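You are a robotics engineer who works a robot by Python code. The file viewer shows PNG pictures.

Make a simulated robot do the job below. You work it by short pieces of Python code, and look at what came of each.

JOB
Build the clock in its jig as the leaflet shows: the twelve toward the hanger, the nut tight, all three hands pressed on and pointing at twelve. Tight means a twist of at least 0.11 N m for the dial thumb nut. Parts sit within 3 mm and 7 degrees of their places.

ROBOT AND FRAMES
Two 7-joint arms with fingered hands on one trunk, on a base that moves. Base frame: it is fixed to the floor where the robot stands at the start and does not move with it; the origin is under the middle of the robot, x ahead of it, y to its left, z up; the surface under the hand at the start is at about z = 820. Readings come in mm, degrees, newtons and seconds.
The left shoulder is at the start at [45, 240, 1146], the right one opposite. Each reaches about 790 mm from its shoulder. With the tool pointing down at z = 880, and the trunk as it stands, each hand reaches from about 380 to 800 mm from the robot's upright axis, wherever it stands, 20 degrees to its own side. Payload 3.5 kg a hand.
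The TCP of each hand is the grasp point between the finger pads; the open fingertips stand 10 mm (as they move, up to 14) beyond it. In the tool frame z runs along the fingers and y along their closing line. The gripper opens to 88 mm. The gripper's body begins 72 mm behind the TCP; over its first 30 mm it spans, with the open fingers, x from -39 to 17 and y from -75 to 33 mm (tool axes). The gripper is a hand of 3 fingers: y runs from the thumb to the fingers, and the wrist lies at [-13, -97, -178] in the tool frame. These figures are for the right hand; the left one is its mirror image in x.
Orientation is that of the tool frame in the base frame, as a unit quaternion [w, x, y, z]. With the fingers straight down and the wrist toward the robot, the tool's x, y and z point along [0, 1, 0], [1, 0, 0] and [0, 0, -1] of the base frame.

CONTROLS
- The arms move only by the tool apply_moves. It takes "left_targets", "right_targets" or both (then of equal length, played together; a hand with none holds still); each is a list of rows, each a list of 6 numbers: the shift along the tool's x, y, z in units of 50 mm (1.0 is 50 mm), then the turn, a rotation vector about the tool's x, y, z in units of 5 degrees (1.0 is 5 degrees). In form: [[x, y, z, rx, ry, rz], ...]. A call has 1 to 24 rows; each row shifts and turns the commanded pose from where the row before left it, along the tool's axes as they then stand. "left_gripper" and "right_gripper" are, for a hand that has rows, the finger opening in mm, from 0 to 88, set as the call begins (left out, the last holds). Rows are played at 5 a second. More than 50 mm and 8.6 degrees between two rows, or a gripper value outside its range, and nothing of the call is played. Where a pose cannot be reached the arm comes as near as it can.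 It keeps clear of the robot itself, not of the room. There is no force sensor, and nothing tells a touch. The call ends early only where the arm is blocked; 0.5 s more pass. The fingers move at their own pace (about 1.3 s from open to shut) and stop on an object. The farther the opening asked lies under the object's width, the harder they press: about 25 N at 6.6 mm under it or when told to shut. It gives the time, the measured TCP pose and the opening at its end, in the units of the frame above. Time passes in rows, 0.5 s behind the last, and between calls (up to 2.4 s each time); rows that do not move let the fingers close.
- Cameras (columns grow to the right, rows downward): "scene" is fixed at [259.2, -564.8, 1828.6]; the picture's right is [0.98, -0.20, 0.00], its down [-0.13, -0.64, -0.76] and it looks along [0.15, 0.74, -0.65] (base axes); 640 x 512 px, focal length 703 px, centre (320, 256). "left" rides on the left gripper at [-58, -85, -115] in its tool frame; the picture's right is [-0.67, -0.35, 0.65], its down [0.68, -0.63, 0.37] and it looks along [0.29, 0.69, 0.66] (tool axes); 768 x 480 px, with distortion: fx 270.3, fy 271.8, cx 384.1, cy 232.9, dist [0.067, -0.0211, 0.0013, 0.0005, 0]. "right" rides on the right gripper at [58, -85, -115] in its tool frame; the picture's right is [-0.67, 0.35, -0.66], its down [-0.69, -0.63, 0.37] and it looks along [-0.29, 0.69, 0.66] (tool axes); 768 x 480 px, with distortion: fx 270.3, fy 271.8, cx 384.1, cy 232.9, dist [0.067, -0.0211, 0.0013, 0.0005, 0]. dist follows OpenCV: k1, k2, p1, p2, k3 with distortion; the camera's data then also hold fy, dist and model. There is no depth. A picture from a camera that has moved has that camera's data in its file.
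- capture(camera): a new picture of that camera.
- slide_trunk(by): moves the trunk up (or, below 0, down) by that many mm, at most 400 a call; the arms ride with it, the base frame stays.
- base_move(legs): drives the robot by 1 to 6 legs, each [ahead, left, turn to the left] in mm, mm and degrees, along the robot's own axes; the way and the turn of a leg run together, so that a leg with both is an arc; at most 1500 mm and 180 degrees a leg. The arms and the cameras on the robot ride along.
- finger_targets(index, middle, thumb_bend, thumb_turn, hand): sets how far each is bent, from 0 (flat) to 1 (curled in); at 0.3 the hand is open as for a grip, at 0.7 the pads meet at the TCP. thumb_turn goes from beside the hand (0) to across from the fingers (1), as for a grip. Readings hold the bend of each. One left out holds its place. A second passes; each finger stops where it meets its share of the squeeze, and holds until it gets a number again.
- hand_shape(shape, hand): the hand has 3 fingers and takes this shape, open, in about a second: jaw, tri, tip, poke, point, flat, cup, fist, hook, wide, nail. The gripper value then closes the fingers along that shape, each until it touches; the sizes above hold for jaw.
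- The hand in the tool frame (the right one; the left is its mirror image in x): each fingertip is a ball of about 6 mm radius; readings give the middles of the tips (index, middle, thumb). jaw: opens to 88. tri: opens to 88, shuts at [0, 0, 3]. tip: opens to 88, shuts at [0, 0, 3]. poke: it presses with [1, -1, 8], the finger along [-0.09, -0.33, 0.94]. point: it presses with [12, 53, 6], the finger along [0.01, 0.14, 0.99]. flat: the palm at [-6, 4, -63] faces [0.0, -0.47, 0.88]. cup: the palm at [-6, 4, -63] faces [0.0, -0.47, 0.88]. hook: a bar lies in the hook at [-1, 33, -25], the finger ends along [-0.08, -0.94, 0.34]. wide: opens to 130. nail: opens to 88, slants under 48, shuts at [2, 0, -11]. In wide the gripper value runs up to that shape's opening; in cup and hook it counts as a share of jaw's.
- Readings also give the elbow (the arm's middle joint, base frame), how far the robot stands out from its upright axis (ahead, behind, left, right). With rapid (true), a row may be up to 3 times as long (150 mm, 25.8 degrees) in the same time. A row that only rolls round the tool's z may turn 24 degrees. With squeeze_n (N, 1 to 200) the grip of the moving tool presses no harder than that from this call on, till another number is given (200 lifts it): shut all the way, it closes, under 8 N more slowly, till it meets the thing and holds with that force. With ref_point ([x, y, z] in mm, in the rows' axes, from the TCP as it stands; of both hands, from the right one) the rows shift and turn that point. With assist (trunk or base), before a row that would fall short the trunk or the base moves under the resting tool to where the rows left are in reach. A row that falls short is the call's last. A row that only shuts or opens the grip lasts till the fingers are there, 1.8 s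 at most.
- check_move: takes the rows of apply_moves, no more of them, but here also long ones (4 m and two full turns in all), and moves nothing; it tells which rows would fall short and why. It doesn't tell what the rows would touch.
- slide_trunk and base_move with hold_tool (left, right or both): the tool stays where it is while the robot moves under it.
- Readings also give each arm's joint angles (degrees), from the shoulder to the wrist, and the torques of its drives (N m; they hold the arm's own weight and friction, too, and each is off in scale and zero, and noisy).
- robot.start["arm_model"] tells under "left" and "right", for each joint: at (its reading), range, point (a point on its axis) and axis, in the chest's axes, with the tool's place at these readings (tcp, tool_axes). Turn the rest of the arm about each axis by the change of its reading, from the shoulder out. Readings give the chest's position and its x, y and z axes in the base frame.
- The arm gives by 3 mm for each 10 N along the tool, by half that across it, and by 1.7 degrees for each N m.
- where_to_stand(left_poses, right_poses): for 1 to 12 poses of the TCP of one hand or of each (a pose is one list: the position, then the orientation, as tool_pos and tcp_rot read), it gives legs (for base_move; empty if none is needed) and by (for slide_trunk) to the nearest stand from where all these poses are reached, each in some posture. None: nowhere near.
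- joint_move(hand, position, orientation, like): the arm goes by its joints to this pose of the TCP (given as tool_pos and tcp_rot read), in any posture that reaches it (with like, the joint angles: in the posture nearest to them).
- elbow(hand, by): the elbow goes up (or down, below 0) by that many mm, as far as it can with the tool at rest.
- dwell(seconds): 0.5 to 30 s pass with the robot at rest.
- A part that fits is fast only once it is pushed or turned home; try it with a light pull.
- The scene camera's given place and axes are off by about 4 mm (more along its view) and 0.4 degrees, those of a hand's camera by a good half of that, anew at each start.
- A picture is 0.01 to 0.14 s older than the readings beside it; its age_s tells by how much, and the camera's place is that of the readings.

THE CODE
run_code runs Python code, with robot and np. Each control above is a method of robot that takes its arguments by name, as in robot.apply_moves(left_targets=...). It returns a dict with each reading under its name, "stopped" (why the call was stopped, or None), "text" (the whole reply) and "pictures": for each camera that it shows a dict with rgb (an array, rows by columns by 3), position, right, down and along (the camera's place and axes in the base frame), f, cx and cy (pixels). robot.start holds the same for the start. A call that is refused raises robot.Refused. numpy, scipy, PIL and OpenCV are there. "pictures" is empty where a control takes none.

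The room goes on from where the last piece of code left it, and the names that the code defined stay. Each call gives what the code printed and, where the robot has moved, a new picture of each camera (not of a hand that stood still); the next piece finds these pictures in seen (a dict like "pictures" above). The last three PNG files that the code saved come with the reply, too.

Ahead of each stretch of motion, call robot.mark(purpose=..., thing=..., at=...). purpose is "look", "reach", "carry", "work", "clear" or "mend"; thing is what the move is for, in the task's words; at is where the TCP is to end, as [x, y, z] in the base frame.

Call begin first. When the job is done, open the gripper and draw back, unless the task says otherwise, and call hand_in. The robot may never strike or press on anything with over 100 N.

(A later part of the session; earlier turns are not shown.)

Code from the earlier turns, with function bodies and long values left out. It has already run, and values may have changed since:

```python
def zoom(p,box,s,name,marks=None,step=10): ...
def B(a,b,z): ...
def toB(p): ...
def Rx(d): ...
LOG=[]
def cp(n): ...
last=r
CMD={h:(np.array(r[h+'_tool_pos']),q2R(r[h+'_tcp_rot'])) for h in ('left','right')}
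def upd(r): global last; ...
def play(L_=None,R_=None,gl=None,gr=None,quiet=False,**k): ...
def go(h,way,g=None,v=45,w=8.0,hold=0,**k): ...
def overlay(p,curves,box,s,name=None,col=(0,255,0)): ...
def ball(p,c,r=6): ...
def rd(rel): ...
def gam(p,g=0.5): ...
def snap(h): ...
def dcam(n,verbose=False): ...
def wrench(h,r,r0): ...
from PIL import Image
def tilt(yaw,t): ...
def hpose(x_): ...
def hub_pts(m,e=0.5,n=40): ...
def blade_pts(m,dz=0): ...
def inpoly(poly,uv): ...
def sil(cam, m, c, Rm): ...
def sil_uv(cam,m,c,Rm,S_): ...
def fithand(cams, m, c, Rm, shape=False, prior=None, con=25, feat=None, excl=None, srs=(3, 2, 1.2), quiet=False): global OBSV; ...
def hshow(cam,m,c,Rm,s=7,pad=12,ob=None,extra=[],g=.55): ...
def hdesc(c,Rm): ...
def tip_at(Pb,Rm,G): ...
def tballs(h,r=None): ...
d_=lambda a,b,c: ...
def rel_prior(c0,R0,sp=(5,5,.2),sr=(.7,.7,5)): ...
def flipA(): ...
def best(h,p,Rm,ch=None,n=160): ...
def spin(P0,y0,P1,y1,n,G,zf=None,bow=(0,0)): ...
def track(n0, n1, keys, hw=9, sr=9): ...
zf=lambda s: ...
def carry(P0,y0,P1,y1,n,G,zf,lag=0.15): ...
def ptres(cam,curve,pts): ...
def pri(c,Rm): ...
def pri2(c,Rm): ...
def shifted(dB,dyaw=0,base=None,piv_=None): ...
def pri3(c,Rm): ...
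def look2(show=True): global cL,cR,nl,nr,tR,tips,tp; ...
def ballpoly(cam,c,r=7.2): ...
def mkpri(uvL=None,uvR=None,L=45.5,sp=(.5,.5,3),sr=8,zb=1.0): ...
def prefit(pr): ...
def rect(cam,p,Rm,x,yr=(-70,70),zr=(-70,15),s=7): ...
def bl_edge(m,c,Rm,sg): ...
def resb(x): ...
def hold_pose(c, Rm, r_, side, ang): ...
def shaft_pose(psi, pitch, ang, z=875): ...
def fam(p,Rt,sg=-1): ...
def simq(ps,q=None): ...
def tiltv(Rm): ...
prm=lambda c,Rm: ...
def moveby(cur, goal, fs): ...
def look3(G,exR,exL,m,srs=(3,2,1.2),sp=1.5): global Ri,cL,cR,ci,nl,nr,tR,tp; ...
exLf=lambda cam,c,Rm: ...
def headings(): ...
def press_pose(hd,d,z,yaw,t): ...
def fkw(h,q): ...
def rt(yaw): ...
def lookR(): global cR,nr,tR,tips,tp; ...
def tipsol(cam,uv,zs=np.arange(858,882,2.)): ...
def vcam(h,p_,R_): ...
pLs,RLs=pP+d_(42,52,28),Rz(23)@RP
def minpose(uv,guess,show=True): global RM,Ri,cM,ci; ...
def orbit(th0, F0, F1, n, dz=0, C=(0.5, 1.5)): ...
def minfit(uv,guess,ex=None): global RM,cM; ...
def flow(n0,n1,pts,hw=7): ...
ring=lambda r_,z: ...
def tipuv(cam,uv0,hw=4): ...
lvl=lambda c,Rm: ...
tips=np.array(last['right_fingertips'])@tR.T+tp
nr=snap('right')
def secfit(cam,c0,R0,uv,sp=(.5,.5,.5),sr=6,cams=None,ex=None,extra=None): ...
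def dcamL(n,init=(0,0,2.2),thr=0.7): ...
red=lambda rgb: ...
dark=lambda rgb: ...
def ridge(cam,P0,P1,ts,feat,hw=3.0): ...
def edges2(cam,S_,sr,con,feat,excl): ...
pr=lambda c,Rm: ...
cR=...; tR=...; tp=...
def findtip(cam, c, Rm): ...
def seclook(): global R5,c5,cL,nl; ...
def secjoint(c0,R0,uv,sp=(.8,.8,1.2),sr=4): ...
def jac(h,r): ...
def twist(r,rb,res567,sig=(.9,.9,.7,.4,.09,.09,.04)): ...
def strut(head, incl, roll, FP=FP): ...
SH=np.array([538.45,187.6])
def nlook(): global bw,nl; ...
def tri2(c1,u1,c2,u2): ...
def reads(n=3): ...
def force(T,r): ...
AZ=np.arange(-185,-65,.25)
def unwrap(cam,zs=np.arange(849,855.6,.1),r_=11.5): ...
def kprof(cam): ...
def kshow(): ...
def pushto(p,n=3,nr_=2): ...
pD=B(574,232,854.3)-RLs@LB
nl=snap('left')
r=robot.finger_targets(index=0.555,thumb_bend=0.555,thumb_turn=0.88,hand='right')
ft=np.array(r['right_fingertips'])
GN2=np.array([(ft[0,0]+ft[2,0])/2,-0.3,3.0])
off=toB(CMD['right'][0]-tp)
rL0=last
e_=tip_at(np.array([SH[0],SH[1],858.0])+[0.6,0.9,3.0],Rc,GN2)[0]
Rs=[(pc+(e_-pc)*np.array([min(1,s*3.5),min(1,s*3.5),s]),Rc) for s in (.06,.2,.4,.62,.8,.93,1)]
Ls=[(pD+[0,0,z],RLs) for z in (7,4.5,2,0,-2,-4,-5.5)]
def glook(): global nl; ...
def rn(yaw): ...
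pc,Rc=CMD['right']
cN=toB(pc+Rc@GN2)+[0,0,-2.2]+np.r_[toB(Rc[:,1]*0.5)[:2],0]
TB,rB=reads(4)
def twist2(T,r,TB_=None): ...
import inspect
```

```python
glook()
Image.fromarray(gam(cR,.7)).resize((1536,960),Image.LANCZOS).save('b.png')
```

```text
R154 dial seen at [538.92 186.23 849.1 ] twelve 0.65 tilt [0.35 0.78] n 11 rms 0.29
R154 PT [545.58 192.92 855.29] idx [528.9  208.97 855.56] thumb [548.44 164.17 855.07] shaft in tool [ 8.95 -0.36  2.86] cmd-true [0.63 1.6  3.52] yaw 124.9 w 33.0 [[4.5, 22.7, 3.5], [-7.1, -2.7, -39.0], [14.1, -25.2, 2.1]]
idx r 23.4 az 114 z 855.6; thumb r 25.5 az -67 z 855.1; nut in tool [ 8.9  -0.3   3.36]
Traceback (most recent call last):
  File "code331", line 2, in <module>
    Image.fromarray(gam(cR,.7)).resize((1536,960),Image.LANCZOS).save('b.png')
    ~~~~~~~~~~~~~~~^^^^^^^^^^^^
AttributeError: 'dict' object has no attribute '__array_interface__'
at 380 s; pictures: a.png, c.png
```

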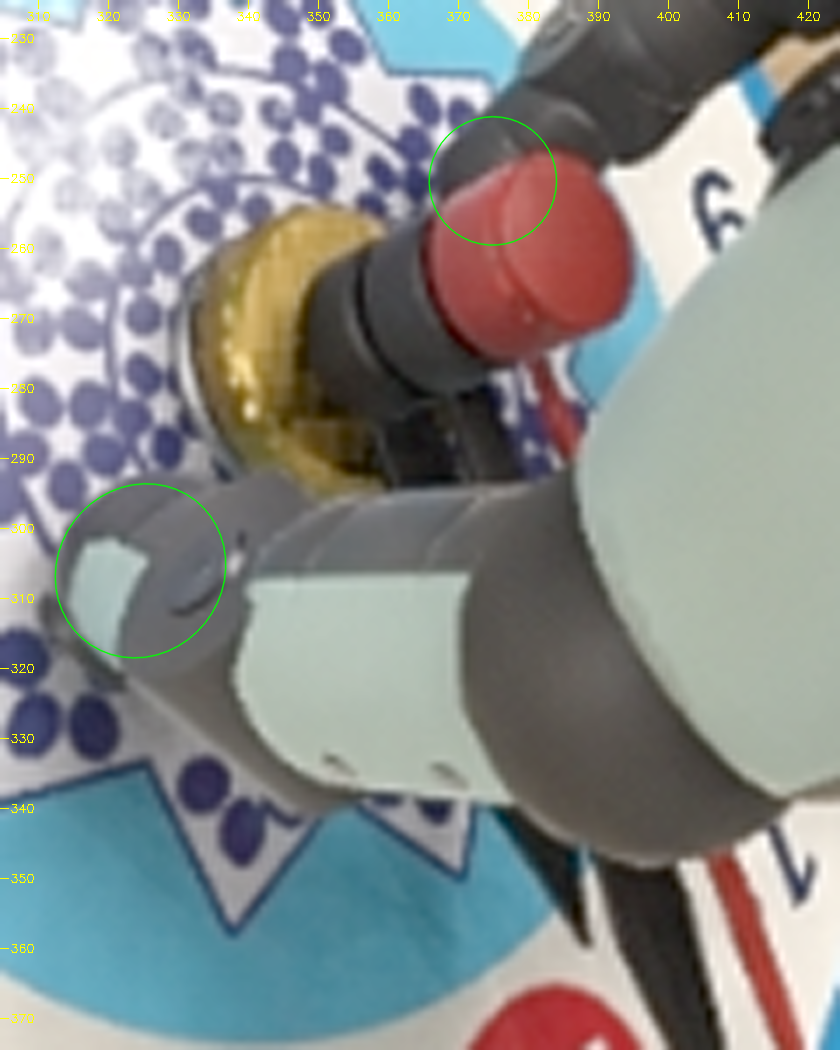

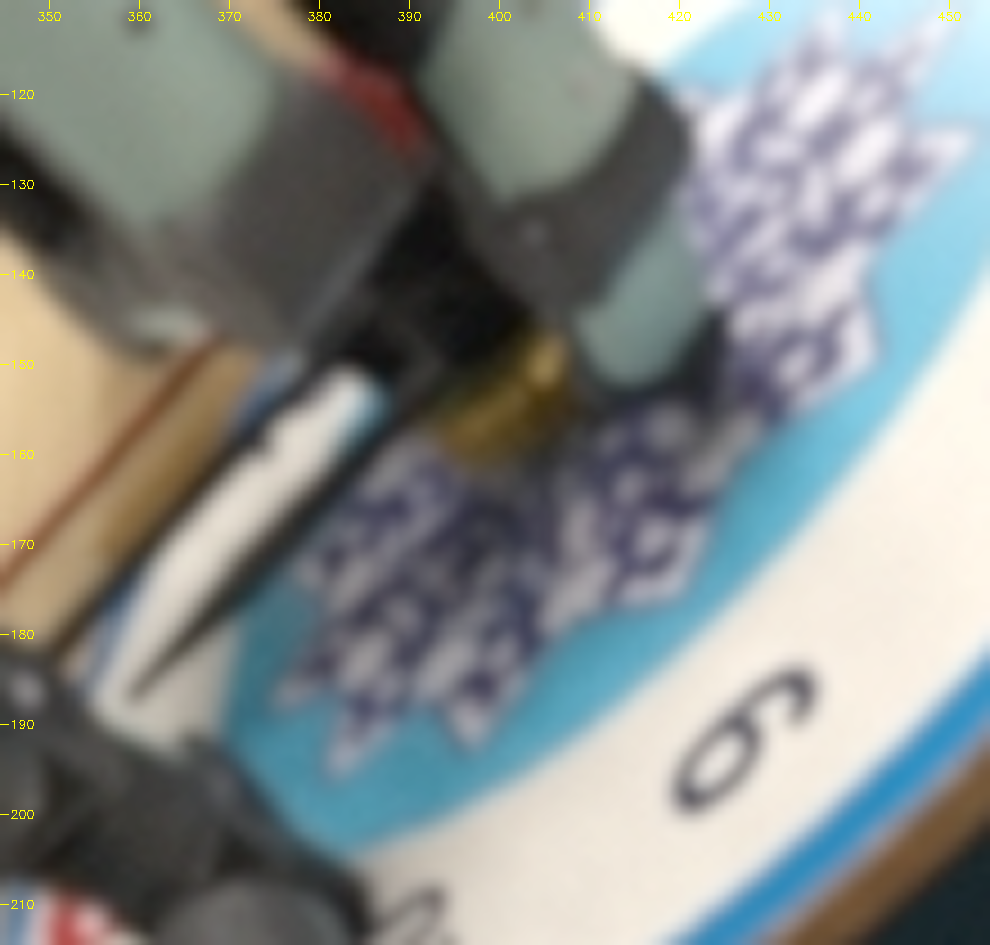

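```python
robot.mark(purpose='mend',thing='dial thumb nut',at=[float(x) for x in tip_at(cN+[0,0,-.7],rn(125),GN2)[0]])
cN=cN+np.array([0,0,-.7])
go('right',[tip_at(cN,rn(125),GN2)],v=5,quiet=True)
r=robot.finger_targets(index=0.655,thumb_bend=0.665,hand='right');upd(r)
print(r['text'])
T,r_=reads(3);twist2(T,r_)
glook()
```

```text
t: 381.7
left_tool_pos: [429.4, 479.0, 836.8]
left_tcp_rot: [0.125, 0.958, 0.256, 0.031]
left_gripper_width: 80.6
left_shape: point
left_bend: [0.29, 1.0, 0.99, 0.87]
left_fingertips: [[-11.9, 52.9, 0.1], [7.0, -5.3, -48.2], [-15.4, 26.1, -22.2]]
left_joint angles: [53.6, 56.0, -53.6, 81.7, -76.8, 61.6, 92.9]
left_joint torques: [8.06, 6.88, 2.54, 1.07, -0.85, -0.05, -0.1]
left_elbow: [90.2, 628.5, 1048.1]
right_tool_pos: [433.9, 384.7, 859.1]
right_tcp_rot: [-0.006, -0.481, 0.877, 0.011]
right_gripper_width: 15.1
right_shape: fingers
right_bend: [0.61, 0.93, 0.66, 0.93]
right_fingertips: [[5.1, 14.2, 5.0], [-7.1, -2.7, -39.0], [14.3, -14.3, 3.0]]
right_joint angles: [83.7, 14.5, -71.5, 51.4, 140.8, -86.2, -56.0]
right_joint torques: [14.57, 0.88, 6.22, 0.99, 0.7, -0.12, 0.17]
right_elbow: [424.1, 73.0, 1083.8]
trunk travel left (down, up): [-225.0, 229.0]
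robot x, y, heading: [11.0, 124.0, 22.3]
stands out: [621.0, 262.0, 512.0, 301.0]
chest position: [23.4, 127.3, 1150.4]
chest axes: [[0.9152, 0.3772, -0.1416], [-0.3811, 0.9245, -0.0008], [0.1306, 0.0547, 0.9899]]
dtau [-1.19 -1.44 -0.48  0.83  0.37 -0.04  0.11] F [-3.1  0.8 -1.4] twist cw 0.028 +- 0.054
R155 dial seen at [538.16 186.06 848.  ] twelve 0.58 tilt [0.36 0.92] n 12 rms 0.25
R155 PT [547.12 192.68 855.25] idx [534.73 201.4  853.7 ] thumb [543.7  172.76 854.51] shaft in tool [10.07  0.78  2.88] cmd-true [-0.91  1.85  2.86] yaw 125.3 w 15.0 [[5.1, 14.2, 5.0], [-7.1, -2.7, -39.0], [14.3, -14.3, 3.0]]
idx r 14.3 az 105 z 853.7; thumb r 15.7 az -71 z 854.5; nut in tool [10.01  0.84  3.33]
at 383 s; pictures: scene, right, left, a.png, c.png
```

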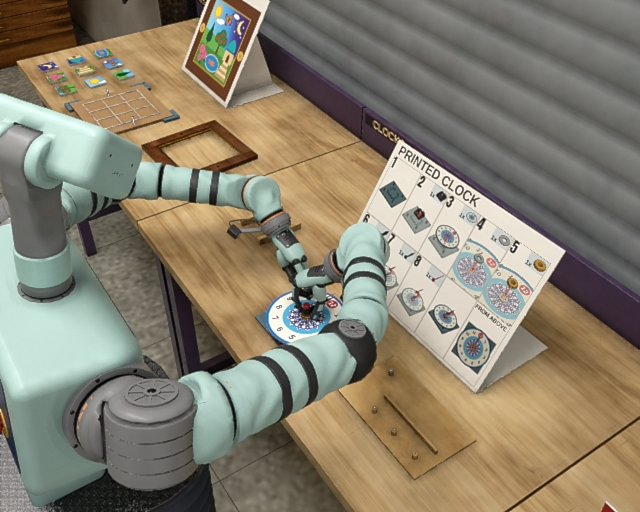

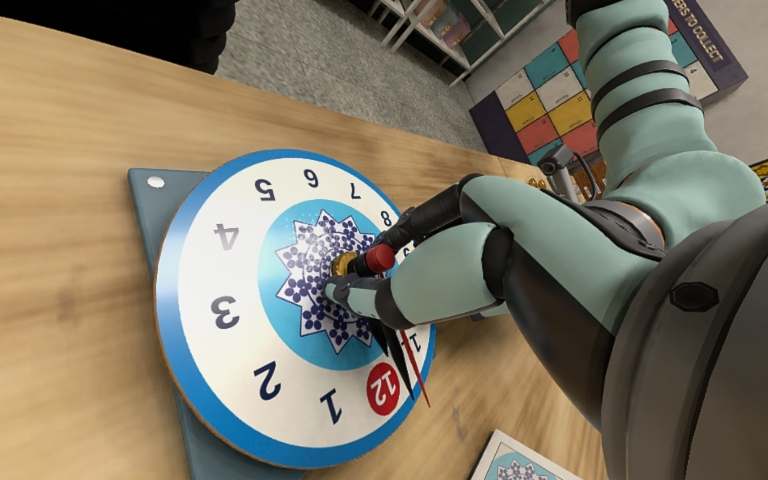

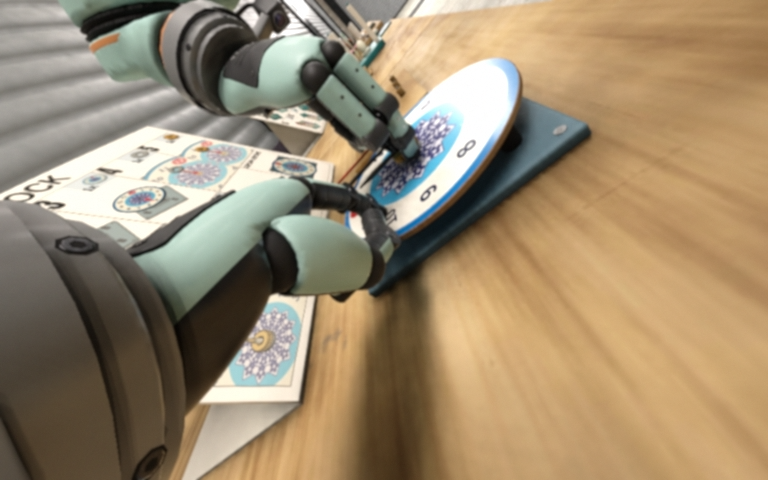

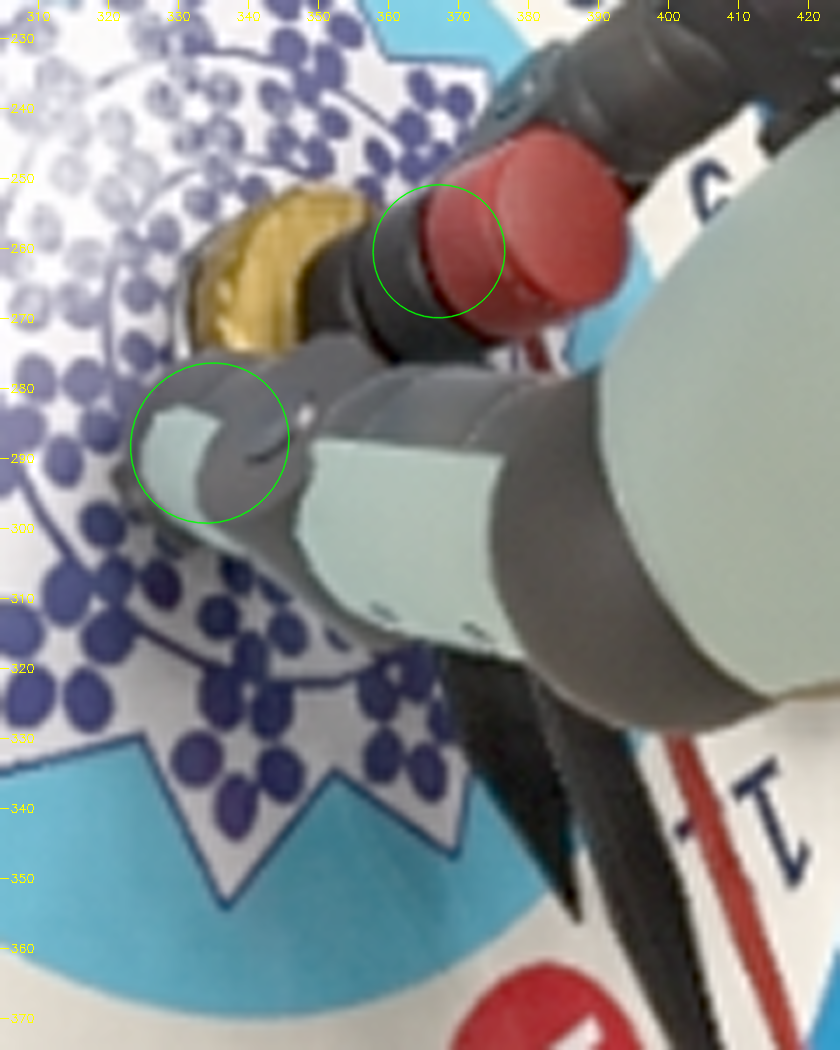

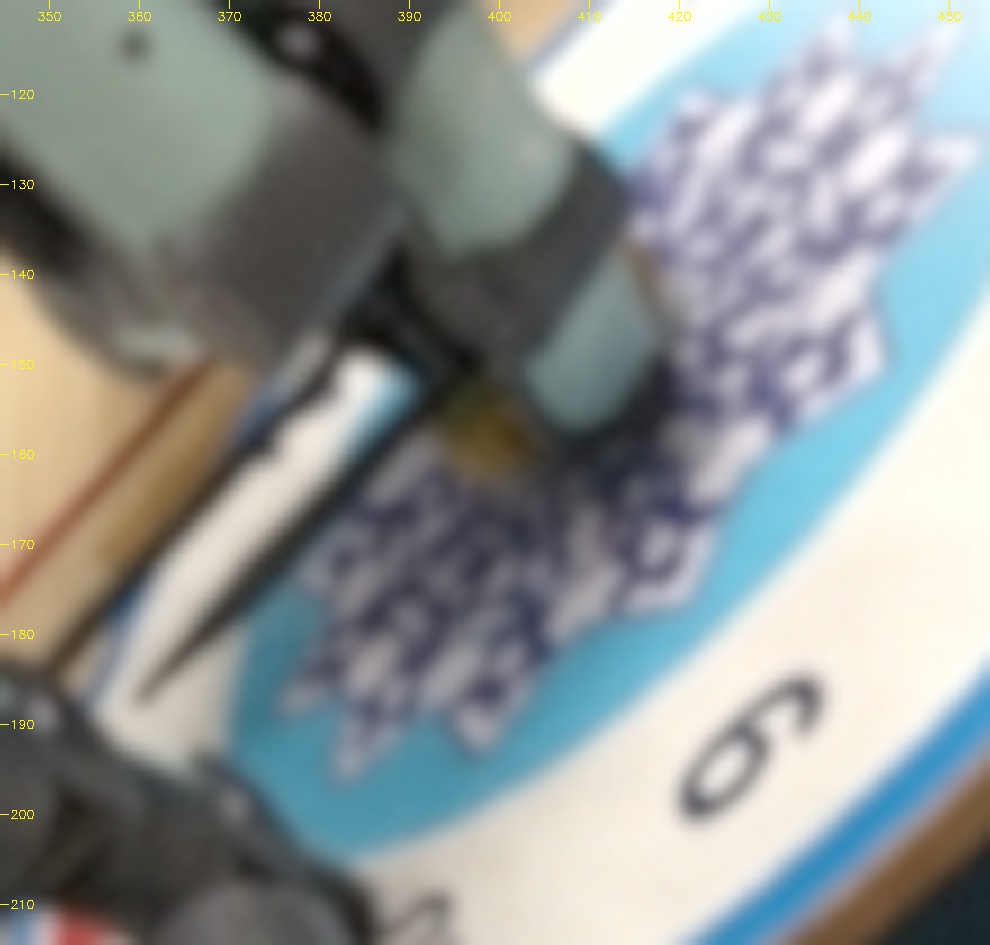

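```python
for r in LOG:
    if 'right_tool_pos' not in r: continue
    b=toB(np.array(r['right_tool_pos']))
    if np.hypot(*(b[:2]-SH))<14 and b[2]<862 and r['right_gripper_width']<26 and r['t']<260:
        print(r['t'],r['right_shape'],r['right_gripper_width'],r['right_bend'],r['right_fingertips'][0],r['right_fingertips'][2],b.round(1),r['right_joint torques'][4:])
Rm,Jv,Jw,pp=jac('right',last);off_=Rm@GN2/1000
print((Jv+np.cross(Jw,off_)).round(3),Jw.round(2))
```

```text
73.1 nail 13.9 [0.73, 1.0, 0.5, 1.0] [1.5, 12.2, -10.5] [1.1, -15.4, -11.0] [540.1 186.5 859.4] [0.27, 0.17, 0.06]
74.0 nail 14.3 [0.73, 1.0, 0.5, 1.0] [1.5, 12.2, -10.5] [1.1, -15.4, -11.0] [540.4 186.3 851.4] [0.08, -0.46, 0.01]
74.9 nail 14.4 [0.73, 1.0, 0.5, 1.0] [1.5, 12.2, -10.5] [1.1, -15.4, -11.0] [540.7 186.6 851. ] [-0.03, -0.43, 0.0]
75.6 nail 14.0 [0.72, 1.0, 0.5, 1.0] [1.5, 12.2, -10.5] [2.1, -15.9, -11.5] [540.  186.3 852.7] [0.18, -0.04, 0.08]
104.7 nail 17.1 [0.72, 0.97, 0.5, 1.0] [2.4, 14.1, -10.6] [2.4, -16.6, -11.3] [538.3 186.3 853.2] [0.33, -0.1, 0.07]
105.9 nail 17.2 [0.72, 0.97, 0.5, 1.0] [2.4, 14.1, -10.6] [2.4, -16.6, -11.3] [537.5 187.8 848.5] [0.47, -0.06, 0.09]
109.8 nail 17.7 [0.72, 0.98, 0.5, 1.0] [2.4, 13.9, -11.4] [2.4, -16.6, -11.3] [538.7 183.3 849.4] [-0.07, -0.36, 0.03]
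114.1 nail 20.3 [0.72, 0.93, 0.5, 1.0] [2.3, 14.6, -11.1] [2.5, -18.6, -11.9] [539.  188.1 846.5] [0.19, -0.04, 0.1]
116.7 nail 15.7 [0.72, 1.0, 0.5, 1.0] [1.8, 13.3, -10.2] [0.6, -16.0, -10.4] [538.9 183.6 846.7] [-0.43, -0.49, 0.12]
121.6 nail 16.1 [0.72, 0.98, 0.5, 1.0] [1.7, 12.9, -10.2] [2.6, -17.4, -10.9] [538.7 186.3 846.1] [0.45, -0.06, 0.14]
124.0 nail 15.7 [0.72, 1.0, 0.5, 1.0] [1.7, 12.9, -10.2] [1.1, -15.6, -10.9] [540.2 185.1 845.3] [-0.23, -0.2, 0.06]
128.9 nail 16.3 [0.72, 0.98, 0.5, 1.0] [1.4, 13.0, -10.4] [2.8, -16.2, -11.8] [538.  187.3 846.3] [0.39, -0.07, 0.07]
131.5 nail 16.1 [0.72, 1.0, 0.5, 1.0] [1.4, 13.0, -10.4] [2.8, -16.2, -11.8] [538.3 183.1 845.9] [-0.23, -0.52, 0.08]
136.4 nail 16.9 [0.72, 0.97, 0.5, 1.0] [2.8, 12.7, -10.4] [1.5, -15.8, -11.5] [539.  188.1 844.3] [0.58, 0.04, 0.14]
138.9 nail 15.6 [0.72, 1.0, 0.5, 1.0] [2.8, 12.7, -10.4] [1.5, -15.8, -11.5] [540.  183.6 845.9] [-0.25, -0.53, 0.07]
143.9 nail 16.7 [0.72, 0.98, 0.5, 1.0] [1.5, 12.5, -11.2] [1.8, -16.1, -12.0] [537.8 187.  844.9] [0.37, 0.0, 0.13]
146.3 nail 16.8 [0.72, 1.0, 0.5, 1.0] [1.9, 13.5, -10.6] [1.8, -16.1, -12.0] [538.8 184.5 845.9] [-0.05, -0.3, 0.06]
151.6 nail 16.6 [0.72, 0.99, 0.5, 1.0] [3.1, 13.0, -9.3] [1.6, -15.6, -10.9] [538.  187.6 843.5] [0.51, -0.01, 0.06]
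154.2 nail 16.4 [0.72, 1.0, 0.5, 1.0] [2.2, 14.9, -9.6] [0.6, -16.3, -12.0] [539.2 183.4 844.6] [-0.2, -0.46, 0.07]
165.1 nail 16.6 [0.72, 1.0, 0.5, 1.0] [2.5, 13.4, -10.5] [2.3, -15.6, -11.5] [539.2 188.8 845.5] [0.52, 0.01, 0.09]
169.3 nail 16.3 [0.72, 1.0, 0.5, 1.0] [2.5, 13.4, -10.5] [2.3, -15.6, -11.5] [538.5 181.4 845.1] [-0.43, -0.64, 0.06]
172.7 nail 20.0 [0.71, 0.93, 0.5, 1.0] [2.0, 16.0, -10.6] [2.0, -16.2, -11.0] [538.8 187.4 844.1] [0.43, -0.05, 0.03]
175.1 nail 16.4 [0.72, 1.0, 0.5, 1.0] [1.6, 14.6, -10.4] [1.9, -16.2, -11.7] [538.8 182.5 845.4] [-0.29, -0.68, 0.1]
178.4 nail 19.9 [0.72, 0.93, 0.5, 1.0] [2.2, 14.0, -10.5] [1.4, -19.4, -10.6] [537.  187.3 845.7] [0.25, 0.02, 0.04]
181.2 nail 15.3 [0.72, 1.0, 0.5, 1.0] [2.2, 13.3, -10.0] [1.2, -15.7, -11.2] [538.1 182.6 845. ] [-0.58, -0.09, 0.14]
184.2 nail 17.0 [0.72, 0.96, 0.5, 1.0] [2.3, 12.8, -9.3] [-0.3, -16.3, -11.7] [541.6 184.  845.1] [0.24, 0.1, 0.13]
185.4 nail 13.6 [0.73, 1.0, 0.5, 1.0] [1.7, 10.7, -10.7] [-2.2, -14.8, -11.5] [541.6 180.4 844.7] [0.07, 0.81, 0.23]
190.0 nail 11.1 [0.74, 0.99, 0.5, 1.0] [3.2, 10.6, -10.8] [0.8, -13.1, -11.6] [538.6 186.1 843.9] [-0.2, 0.0, 0.04]
191.2 nail 5.4 [0.75, 1.0, 0.5, 1.0] [2.6, 6.0, -11.5] [1.4, -11.1, -12.3] [540.  186.  849.3] [0.46, -0.19, 0.0]
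194.2 nail 18.2 [0.72, 1.0, 0.5, 1.0] [5.7, 13.4, -10.8] [1.8, -15.3, -11.6] [540.3 183.6 842.1] [0.38, 0.45, 0.04]
195.3 nail 17.7 [0.72, 1.0, 0.5, 1.0] [5.7, 13.4, -10.8] [-0.7, -14.8, -13.0] [539.  183.7 843.3] [0.22, 0.33, 0.13]
196.2 nail 17.1 [0.72, 1.0, 0.5, 1.0] [8.5, 14.2, -10.9] [0.9, -14.3, -11.9] [539.  182.8 841.8] [-0.1, 0.25, 0.21]
197.4 nail 16.0 [0.72, 1.0, 0.5, 1.0] [3.7, 14.2, -9.4] [1.8, -15.3, -12.1] [536.8 186.  843.8] [0.32, -0.8, -0.02]
204.4 tri 14.3 [0.62, 0.66, 0.62, 1.0] [8.5, 14.0, 3.7] [0.1, -14.4, 2.2] [538.8 185.4 857.6] [0.18, -0.57, 0.05]
205.9 tri 12.9 [0.68, 0.66, 0.64, 1.0] [8.1, 9.6, 2.0] [-6.5, -8.5, -0.4] [537.9 183.3 861.7] [1.43, 0.31, -0.09]
[[ 0.13  0.2   0.42]
 [ 0.52 -0.27  0.04]
 [-0.    0.2   0.3 ]
 [-0.31  0.06  0.07]
 [-0.17  0.06  0.1 ]
 [-0.02  0.17  0.04]
 [-0.03 -0.02  0.01]] [[ 0.4  -0.87  0.29]
 [-0.11 -0.36 -0.93]
 [ 0.89  0.38 -0.26]
 [ 0.25  0.07  0.97]
 [ 0.25  0.96 -0.14]
 [ 0.47  0.28 -0.84]
 [-0.52  0.34 -0.78]]
at 383 s; pictures: none, as the robot has not moved
```

```python
robot.mark(purpose='work',thing='dial thumb nut',at=[float(x) for x in tip_at(cN,rn(105),GN2)[0]])
go('right',[tip_at(cN,rn(y),GN2) for y in (123,121,119,117)],v=20,w=2,quiet=True)
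print(last['right_bend'],last['right_fingertips'])
T,r_=reads(3);print(T);twist2(T,r_)
glook()
```

```text
[0.61, 0.93, 0.66, 0.92] [[4.8, 14.0, 4.6], [-7.1, -2.7, -39.0], [16.1, -13.6, 3.2]]
[[15.02  1.64  7.11  0.93  0.67  0.3   0.14]
 [15.51  1.23  7.11  0.39  0.68  0.31  0.12]
 [15.52  1.69  7.27  0.74  0.74  0.43  0.12]]
dtau [ 0.08 -0.99  0.59  0.32  0.28  0.35  0.04] F [-0.2  2.   0.1] twist cw 0.038 +- 0.055
R156 dial seen at [538.27 186.49 848.31] twelve 0.61 tilt [0.33 0.74] n 12 rms 0.21
R156 PT [546.72 191.65 855.47] idx [536.07 201.98 854.37] thumb [538.56 172.23 854.62] shaft in tool [9.25 0.07 2.93] cmd-true [0.17 1.78 2.64] yaw 117.1 w 14.8 [[4.8, 14.0, 4.6], [-7.1, -2.7, -39.0], [16.1, -13.6, 3.2]]
idx r 14.6 az 99 z 854.4; thumb r 15.4 az -90 z 854.6; nut in tool [9.21 0.14 3.6 ]
at 385 s; pictures: scene, right, a.png, c.png
```

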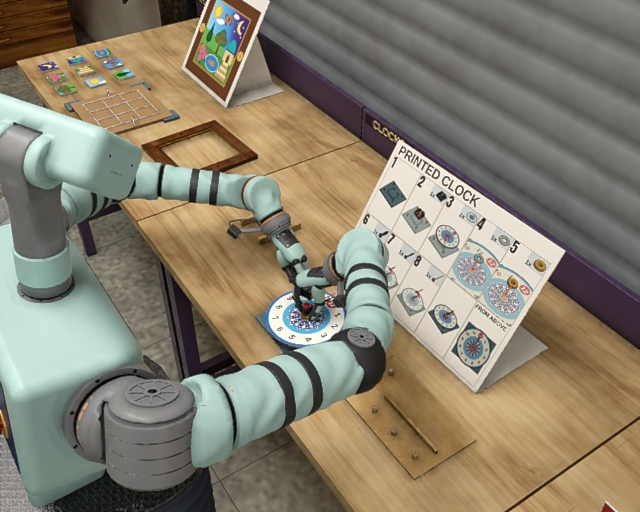

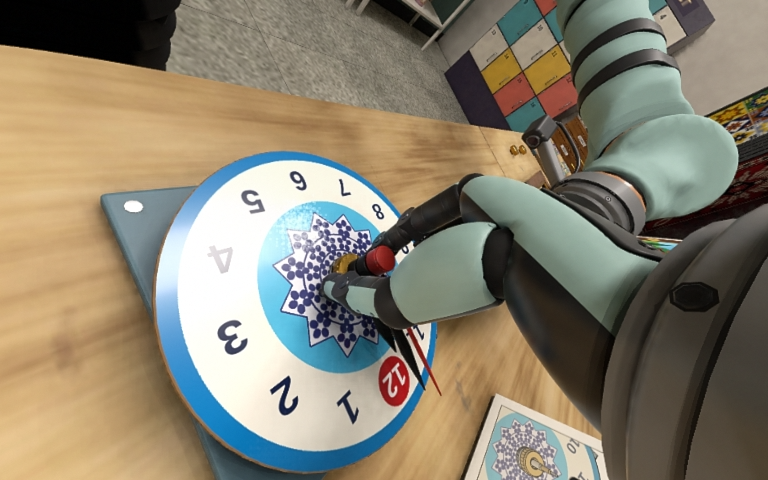

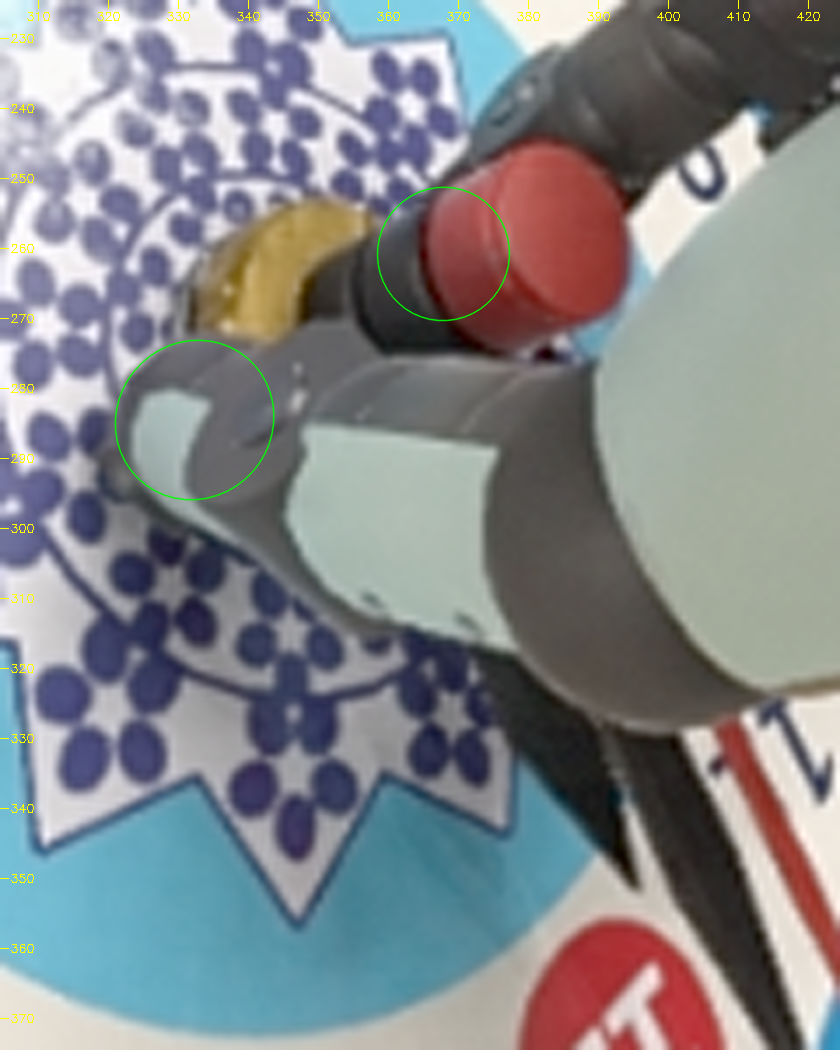

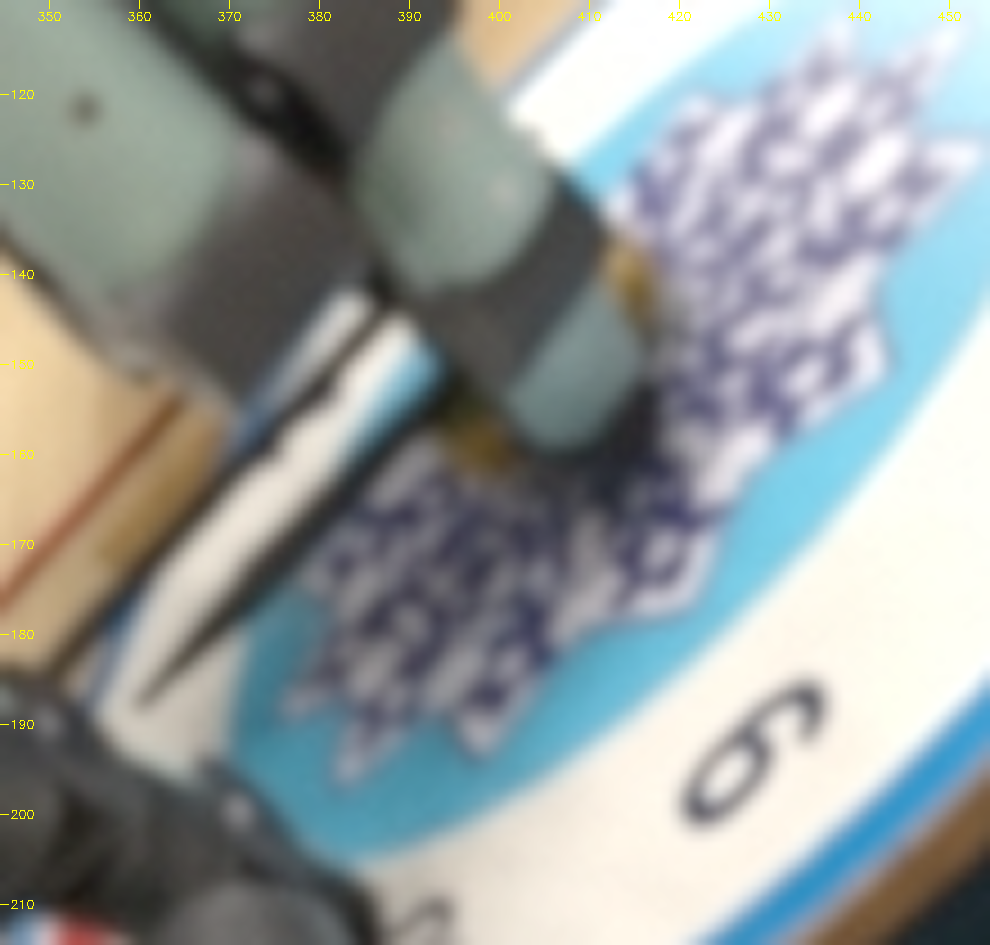

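```python
print(AZ[0],AZ[-1],len(AZ))
cams={n:dcam(n) for n in ('R154','R155','R156')}
AZ0=AZ.copy()
AZ=np.arange(-230,-40,.25)
ims=[]
for n,c in cams.items():
    U=unwrap(c,np.arange(847.5,855.6,.1));U=255*(np.clip(U,0,255)/255)**.6
    ims.append(U.astype(np.uint8))
im=Image.fromarray(np.vstack(ims)).resize((len(AZ)*2,len(ims)*ims[0].shape[0]*3),Image.LANCZOS);im.save('a.png')
AZ=AZ0
ims=[zoom(gam(c,.6),(318,240,368,300),10,None) for c in cams.values()]
Image.fromarray(np.hstack(ims)).save('b.png')
```

```text
-185.0 -65.25 480
R154 dial seen at [538.92 186.23 849.1 ] twelve 0.65 tilt [0.35 0.78] n 11 rms 0.29
R155 dial seen at [538.16 186.06 848.  ] twelve 0.58 tilt [0.36 0.92] n 12 rms 0.25
R156 dial seen at [538.27 186.49 848.31] twelve 0.61 tilt [0.33 0.74] n 12 rms 0.21
at 385 s; pictures: a.png, b.png
```

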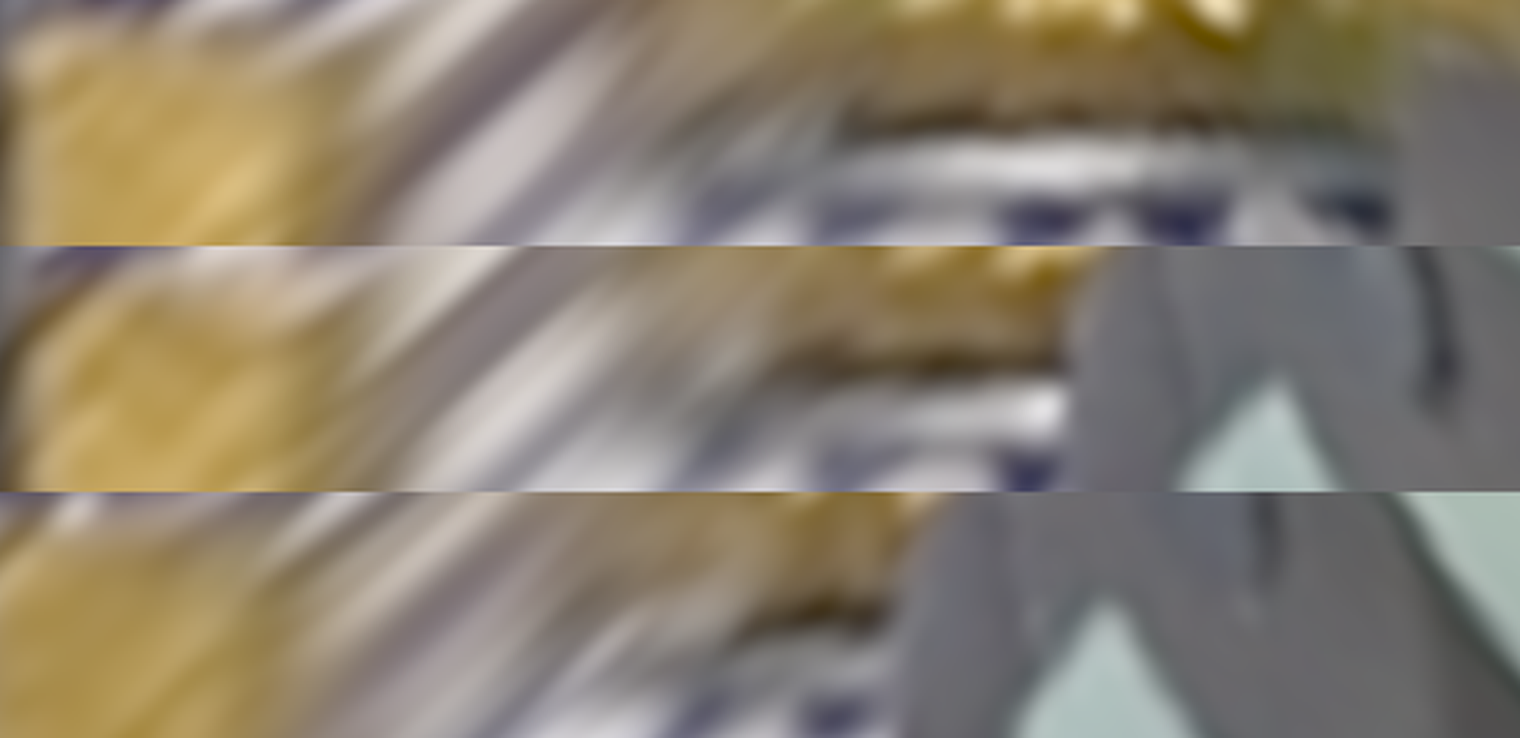

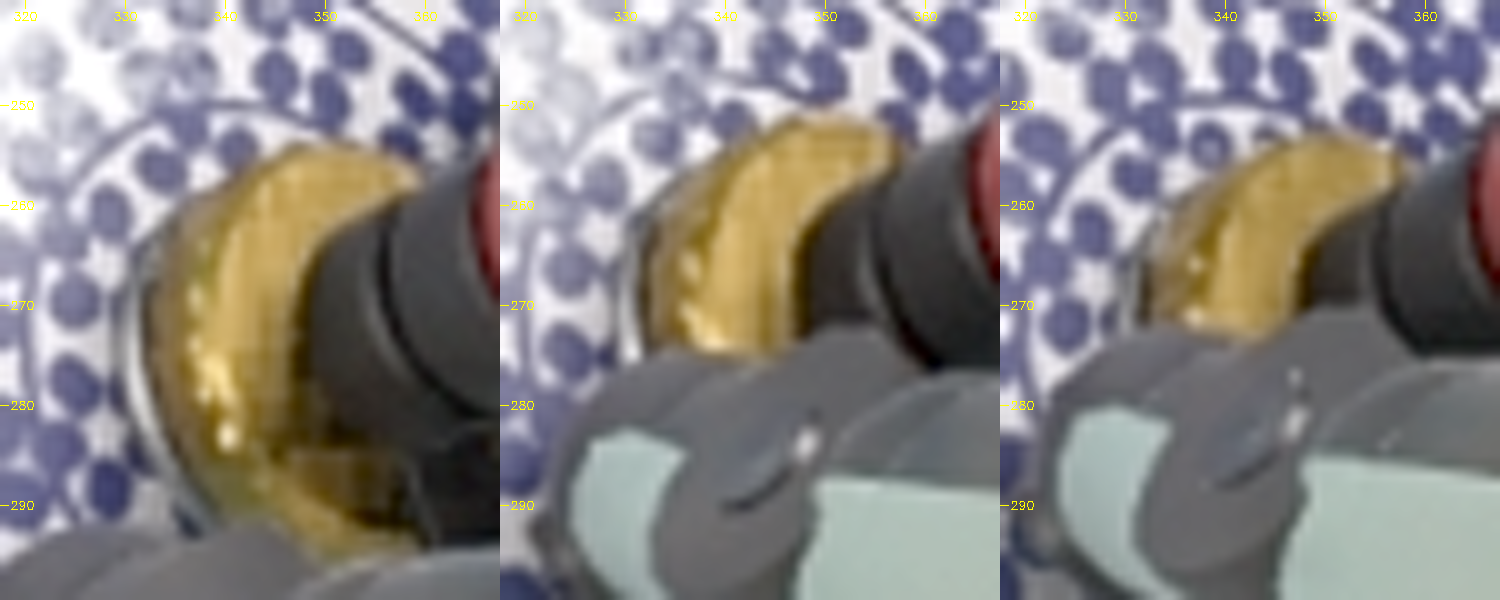

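```python
cN=cN+np.array([0,0,-.9])
def rq(yaw): return rd(yaw)@Rx(-2.5)
go('right',[tip_at(cN,rq(116),GN2)],v=20,w=2,quiet=True)
print(last['right_bend'],last['right_fingertips'],last['right_joint torques'])
r=robot.finger_targets(index=0.70,thumb_bend=0.71,hand='right');upd(r)
print(last['right_bend'],last['right_fingertips'])
T,r_=reads(2);print(T);twist2(T,r_)
glook()
```

```text
[0.61, 0.93, 0.66, 0.91] [[4.8, 14.0, 4.6], [-7.1, -2.7, -39.0], [16.1, -13.6, 3.2]] [14.29, 1.73, 7.06, 1.22, 0.67, 0.41, 0.15]
[0.59, 0.93, 0.7, 0.88] [[5.7, 14.2, 6.3], [-7.1, -2.7, -39.0], [19.5, -13.6, 3.3]]
[[13.37  1.94  5.87  0.73  0.34 -0.01  0.08]
 [13.56  2.11  5.9   0.66  0.41 -0.11  0.13]]
dtau [-1.8  -0.48 -0.69  0.33 -0.04 -0.06  0.02] F [-1.2  0.8 -3. ] twist cw 0.030 +- 0.057
R157 dial seen at [537.43 187.28 848.43] twelve 0.64 tilt [0.33 0.66] n 12 rms 0.23
R157 PT [546.87 192.16 855.85] idx [535.45 202.56 853.32] thumb [535.33 171.41 854.7 ] shaft in tool [ 9.61 -0.48  2.93] cmd-true [0.09 1.12 1.37] yaw 116.1 w 15.0 [[5.7, 14.2, 6.3], [-7.1, -2.7, -39.0], [19.5, -13.6, 3.3]]
idx r 15.3 az 101 z 853.3; thumb r 16.5 az -101 z 854.7; nut in tool [ 9.57 -0.45  3.98]
at 387 s; pictures: scene, left, a.png, c.png
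```

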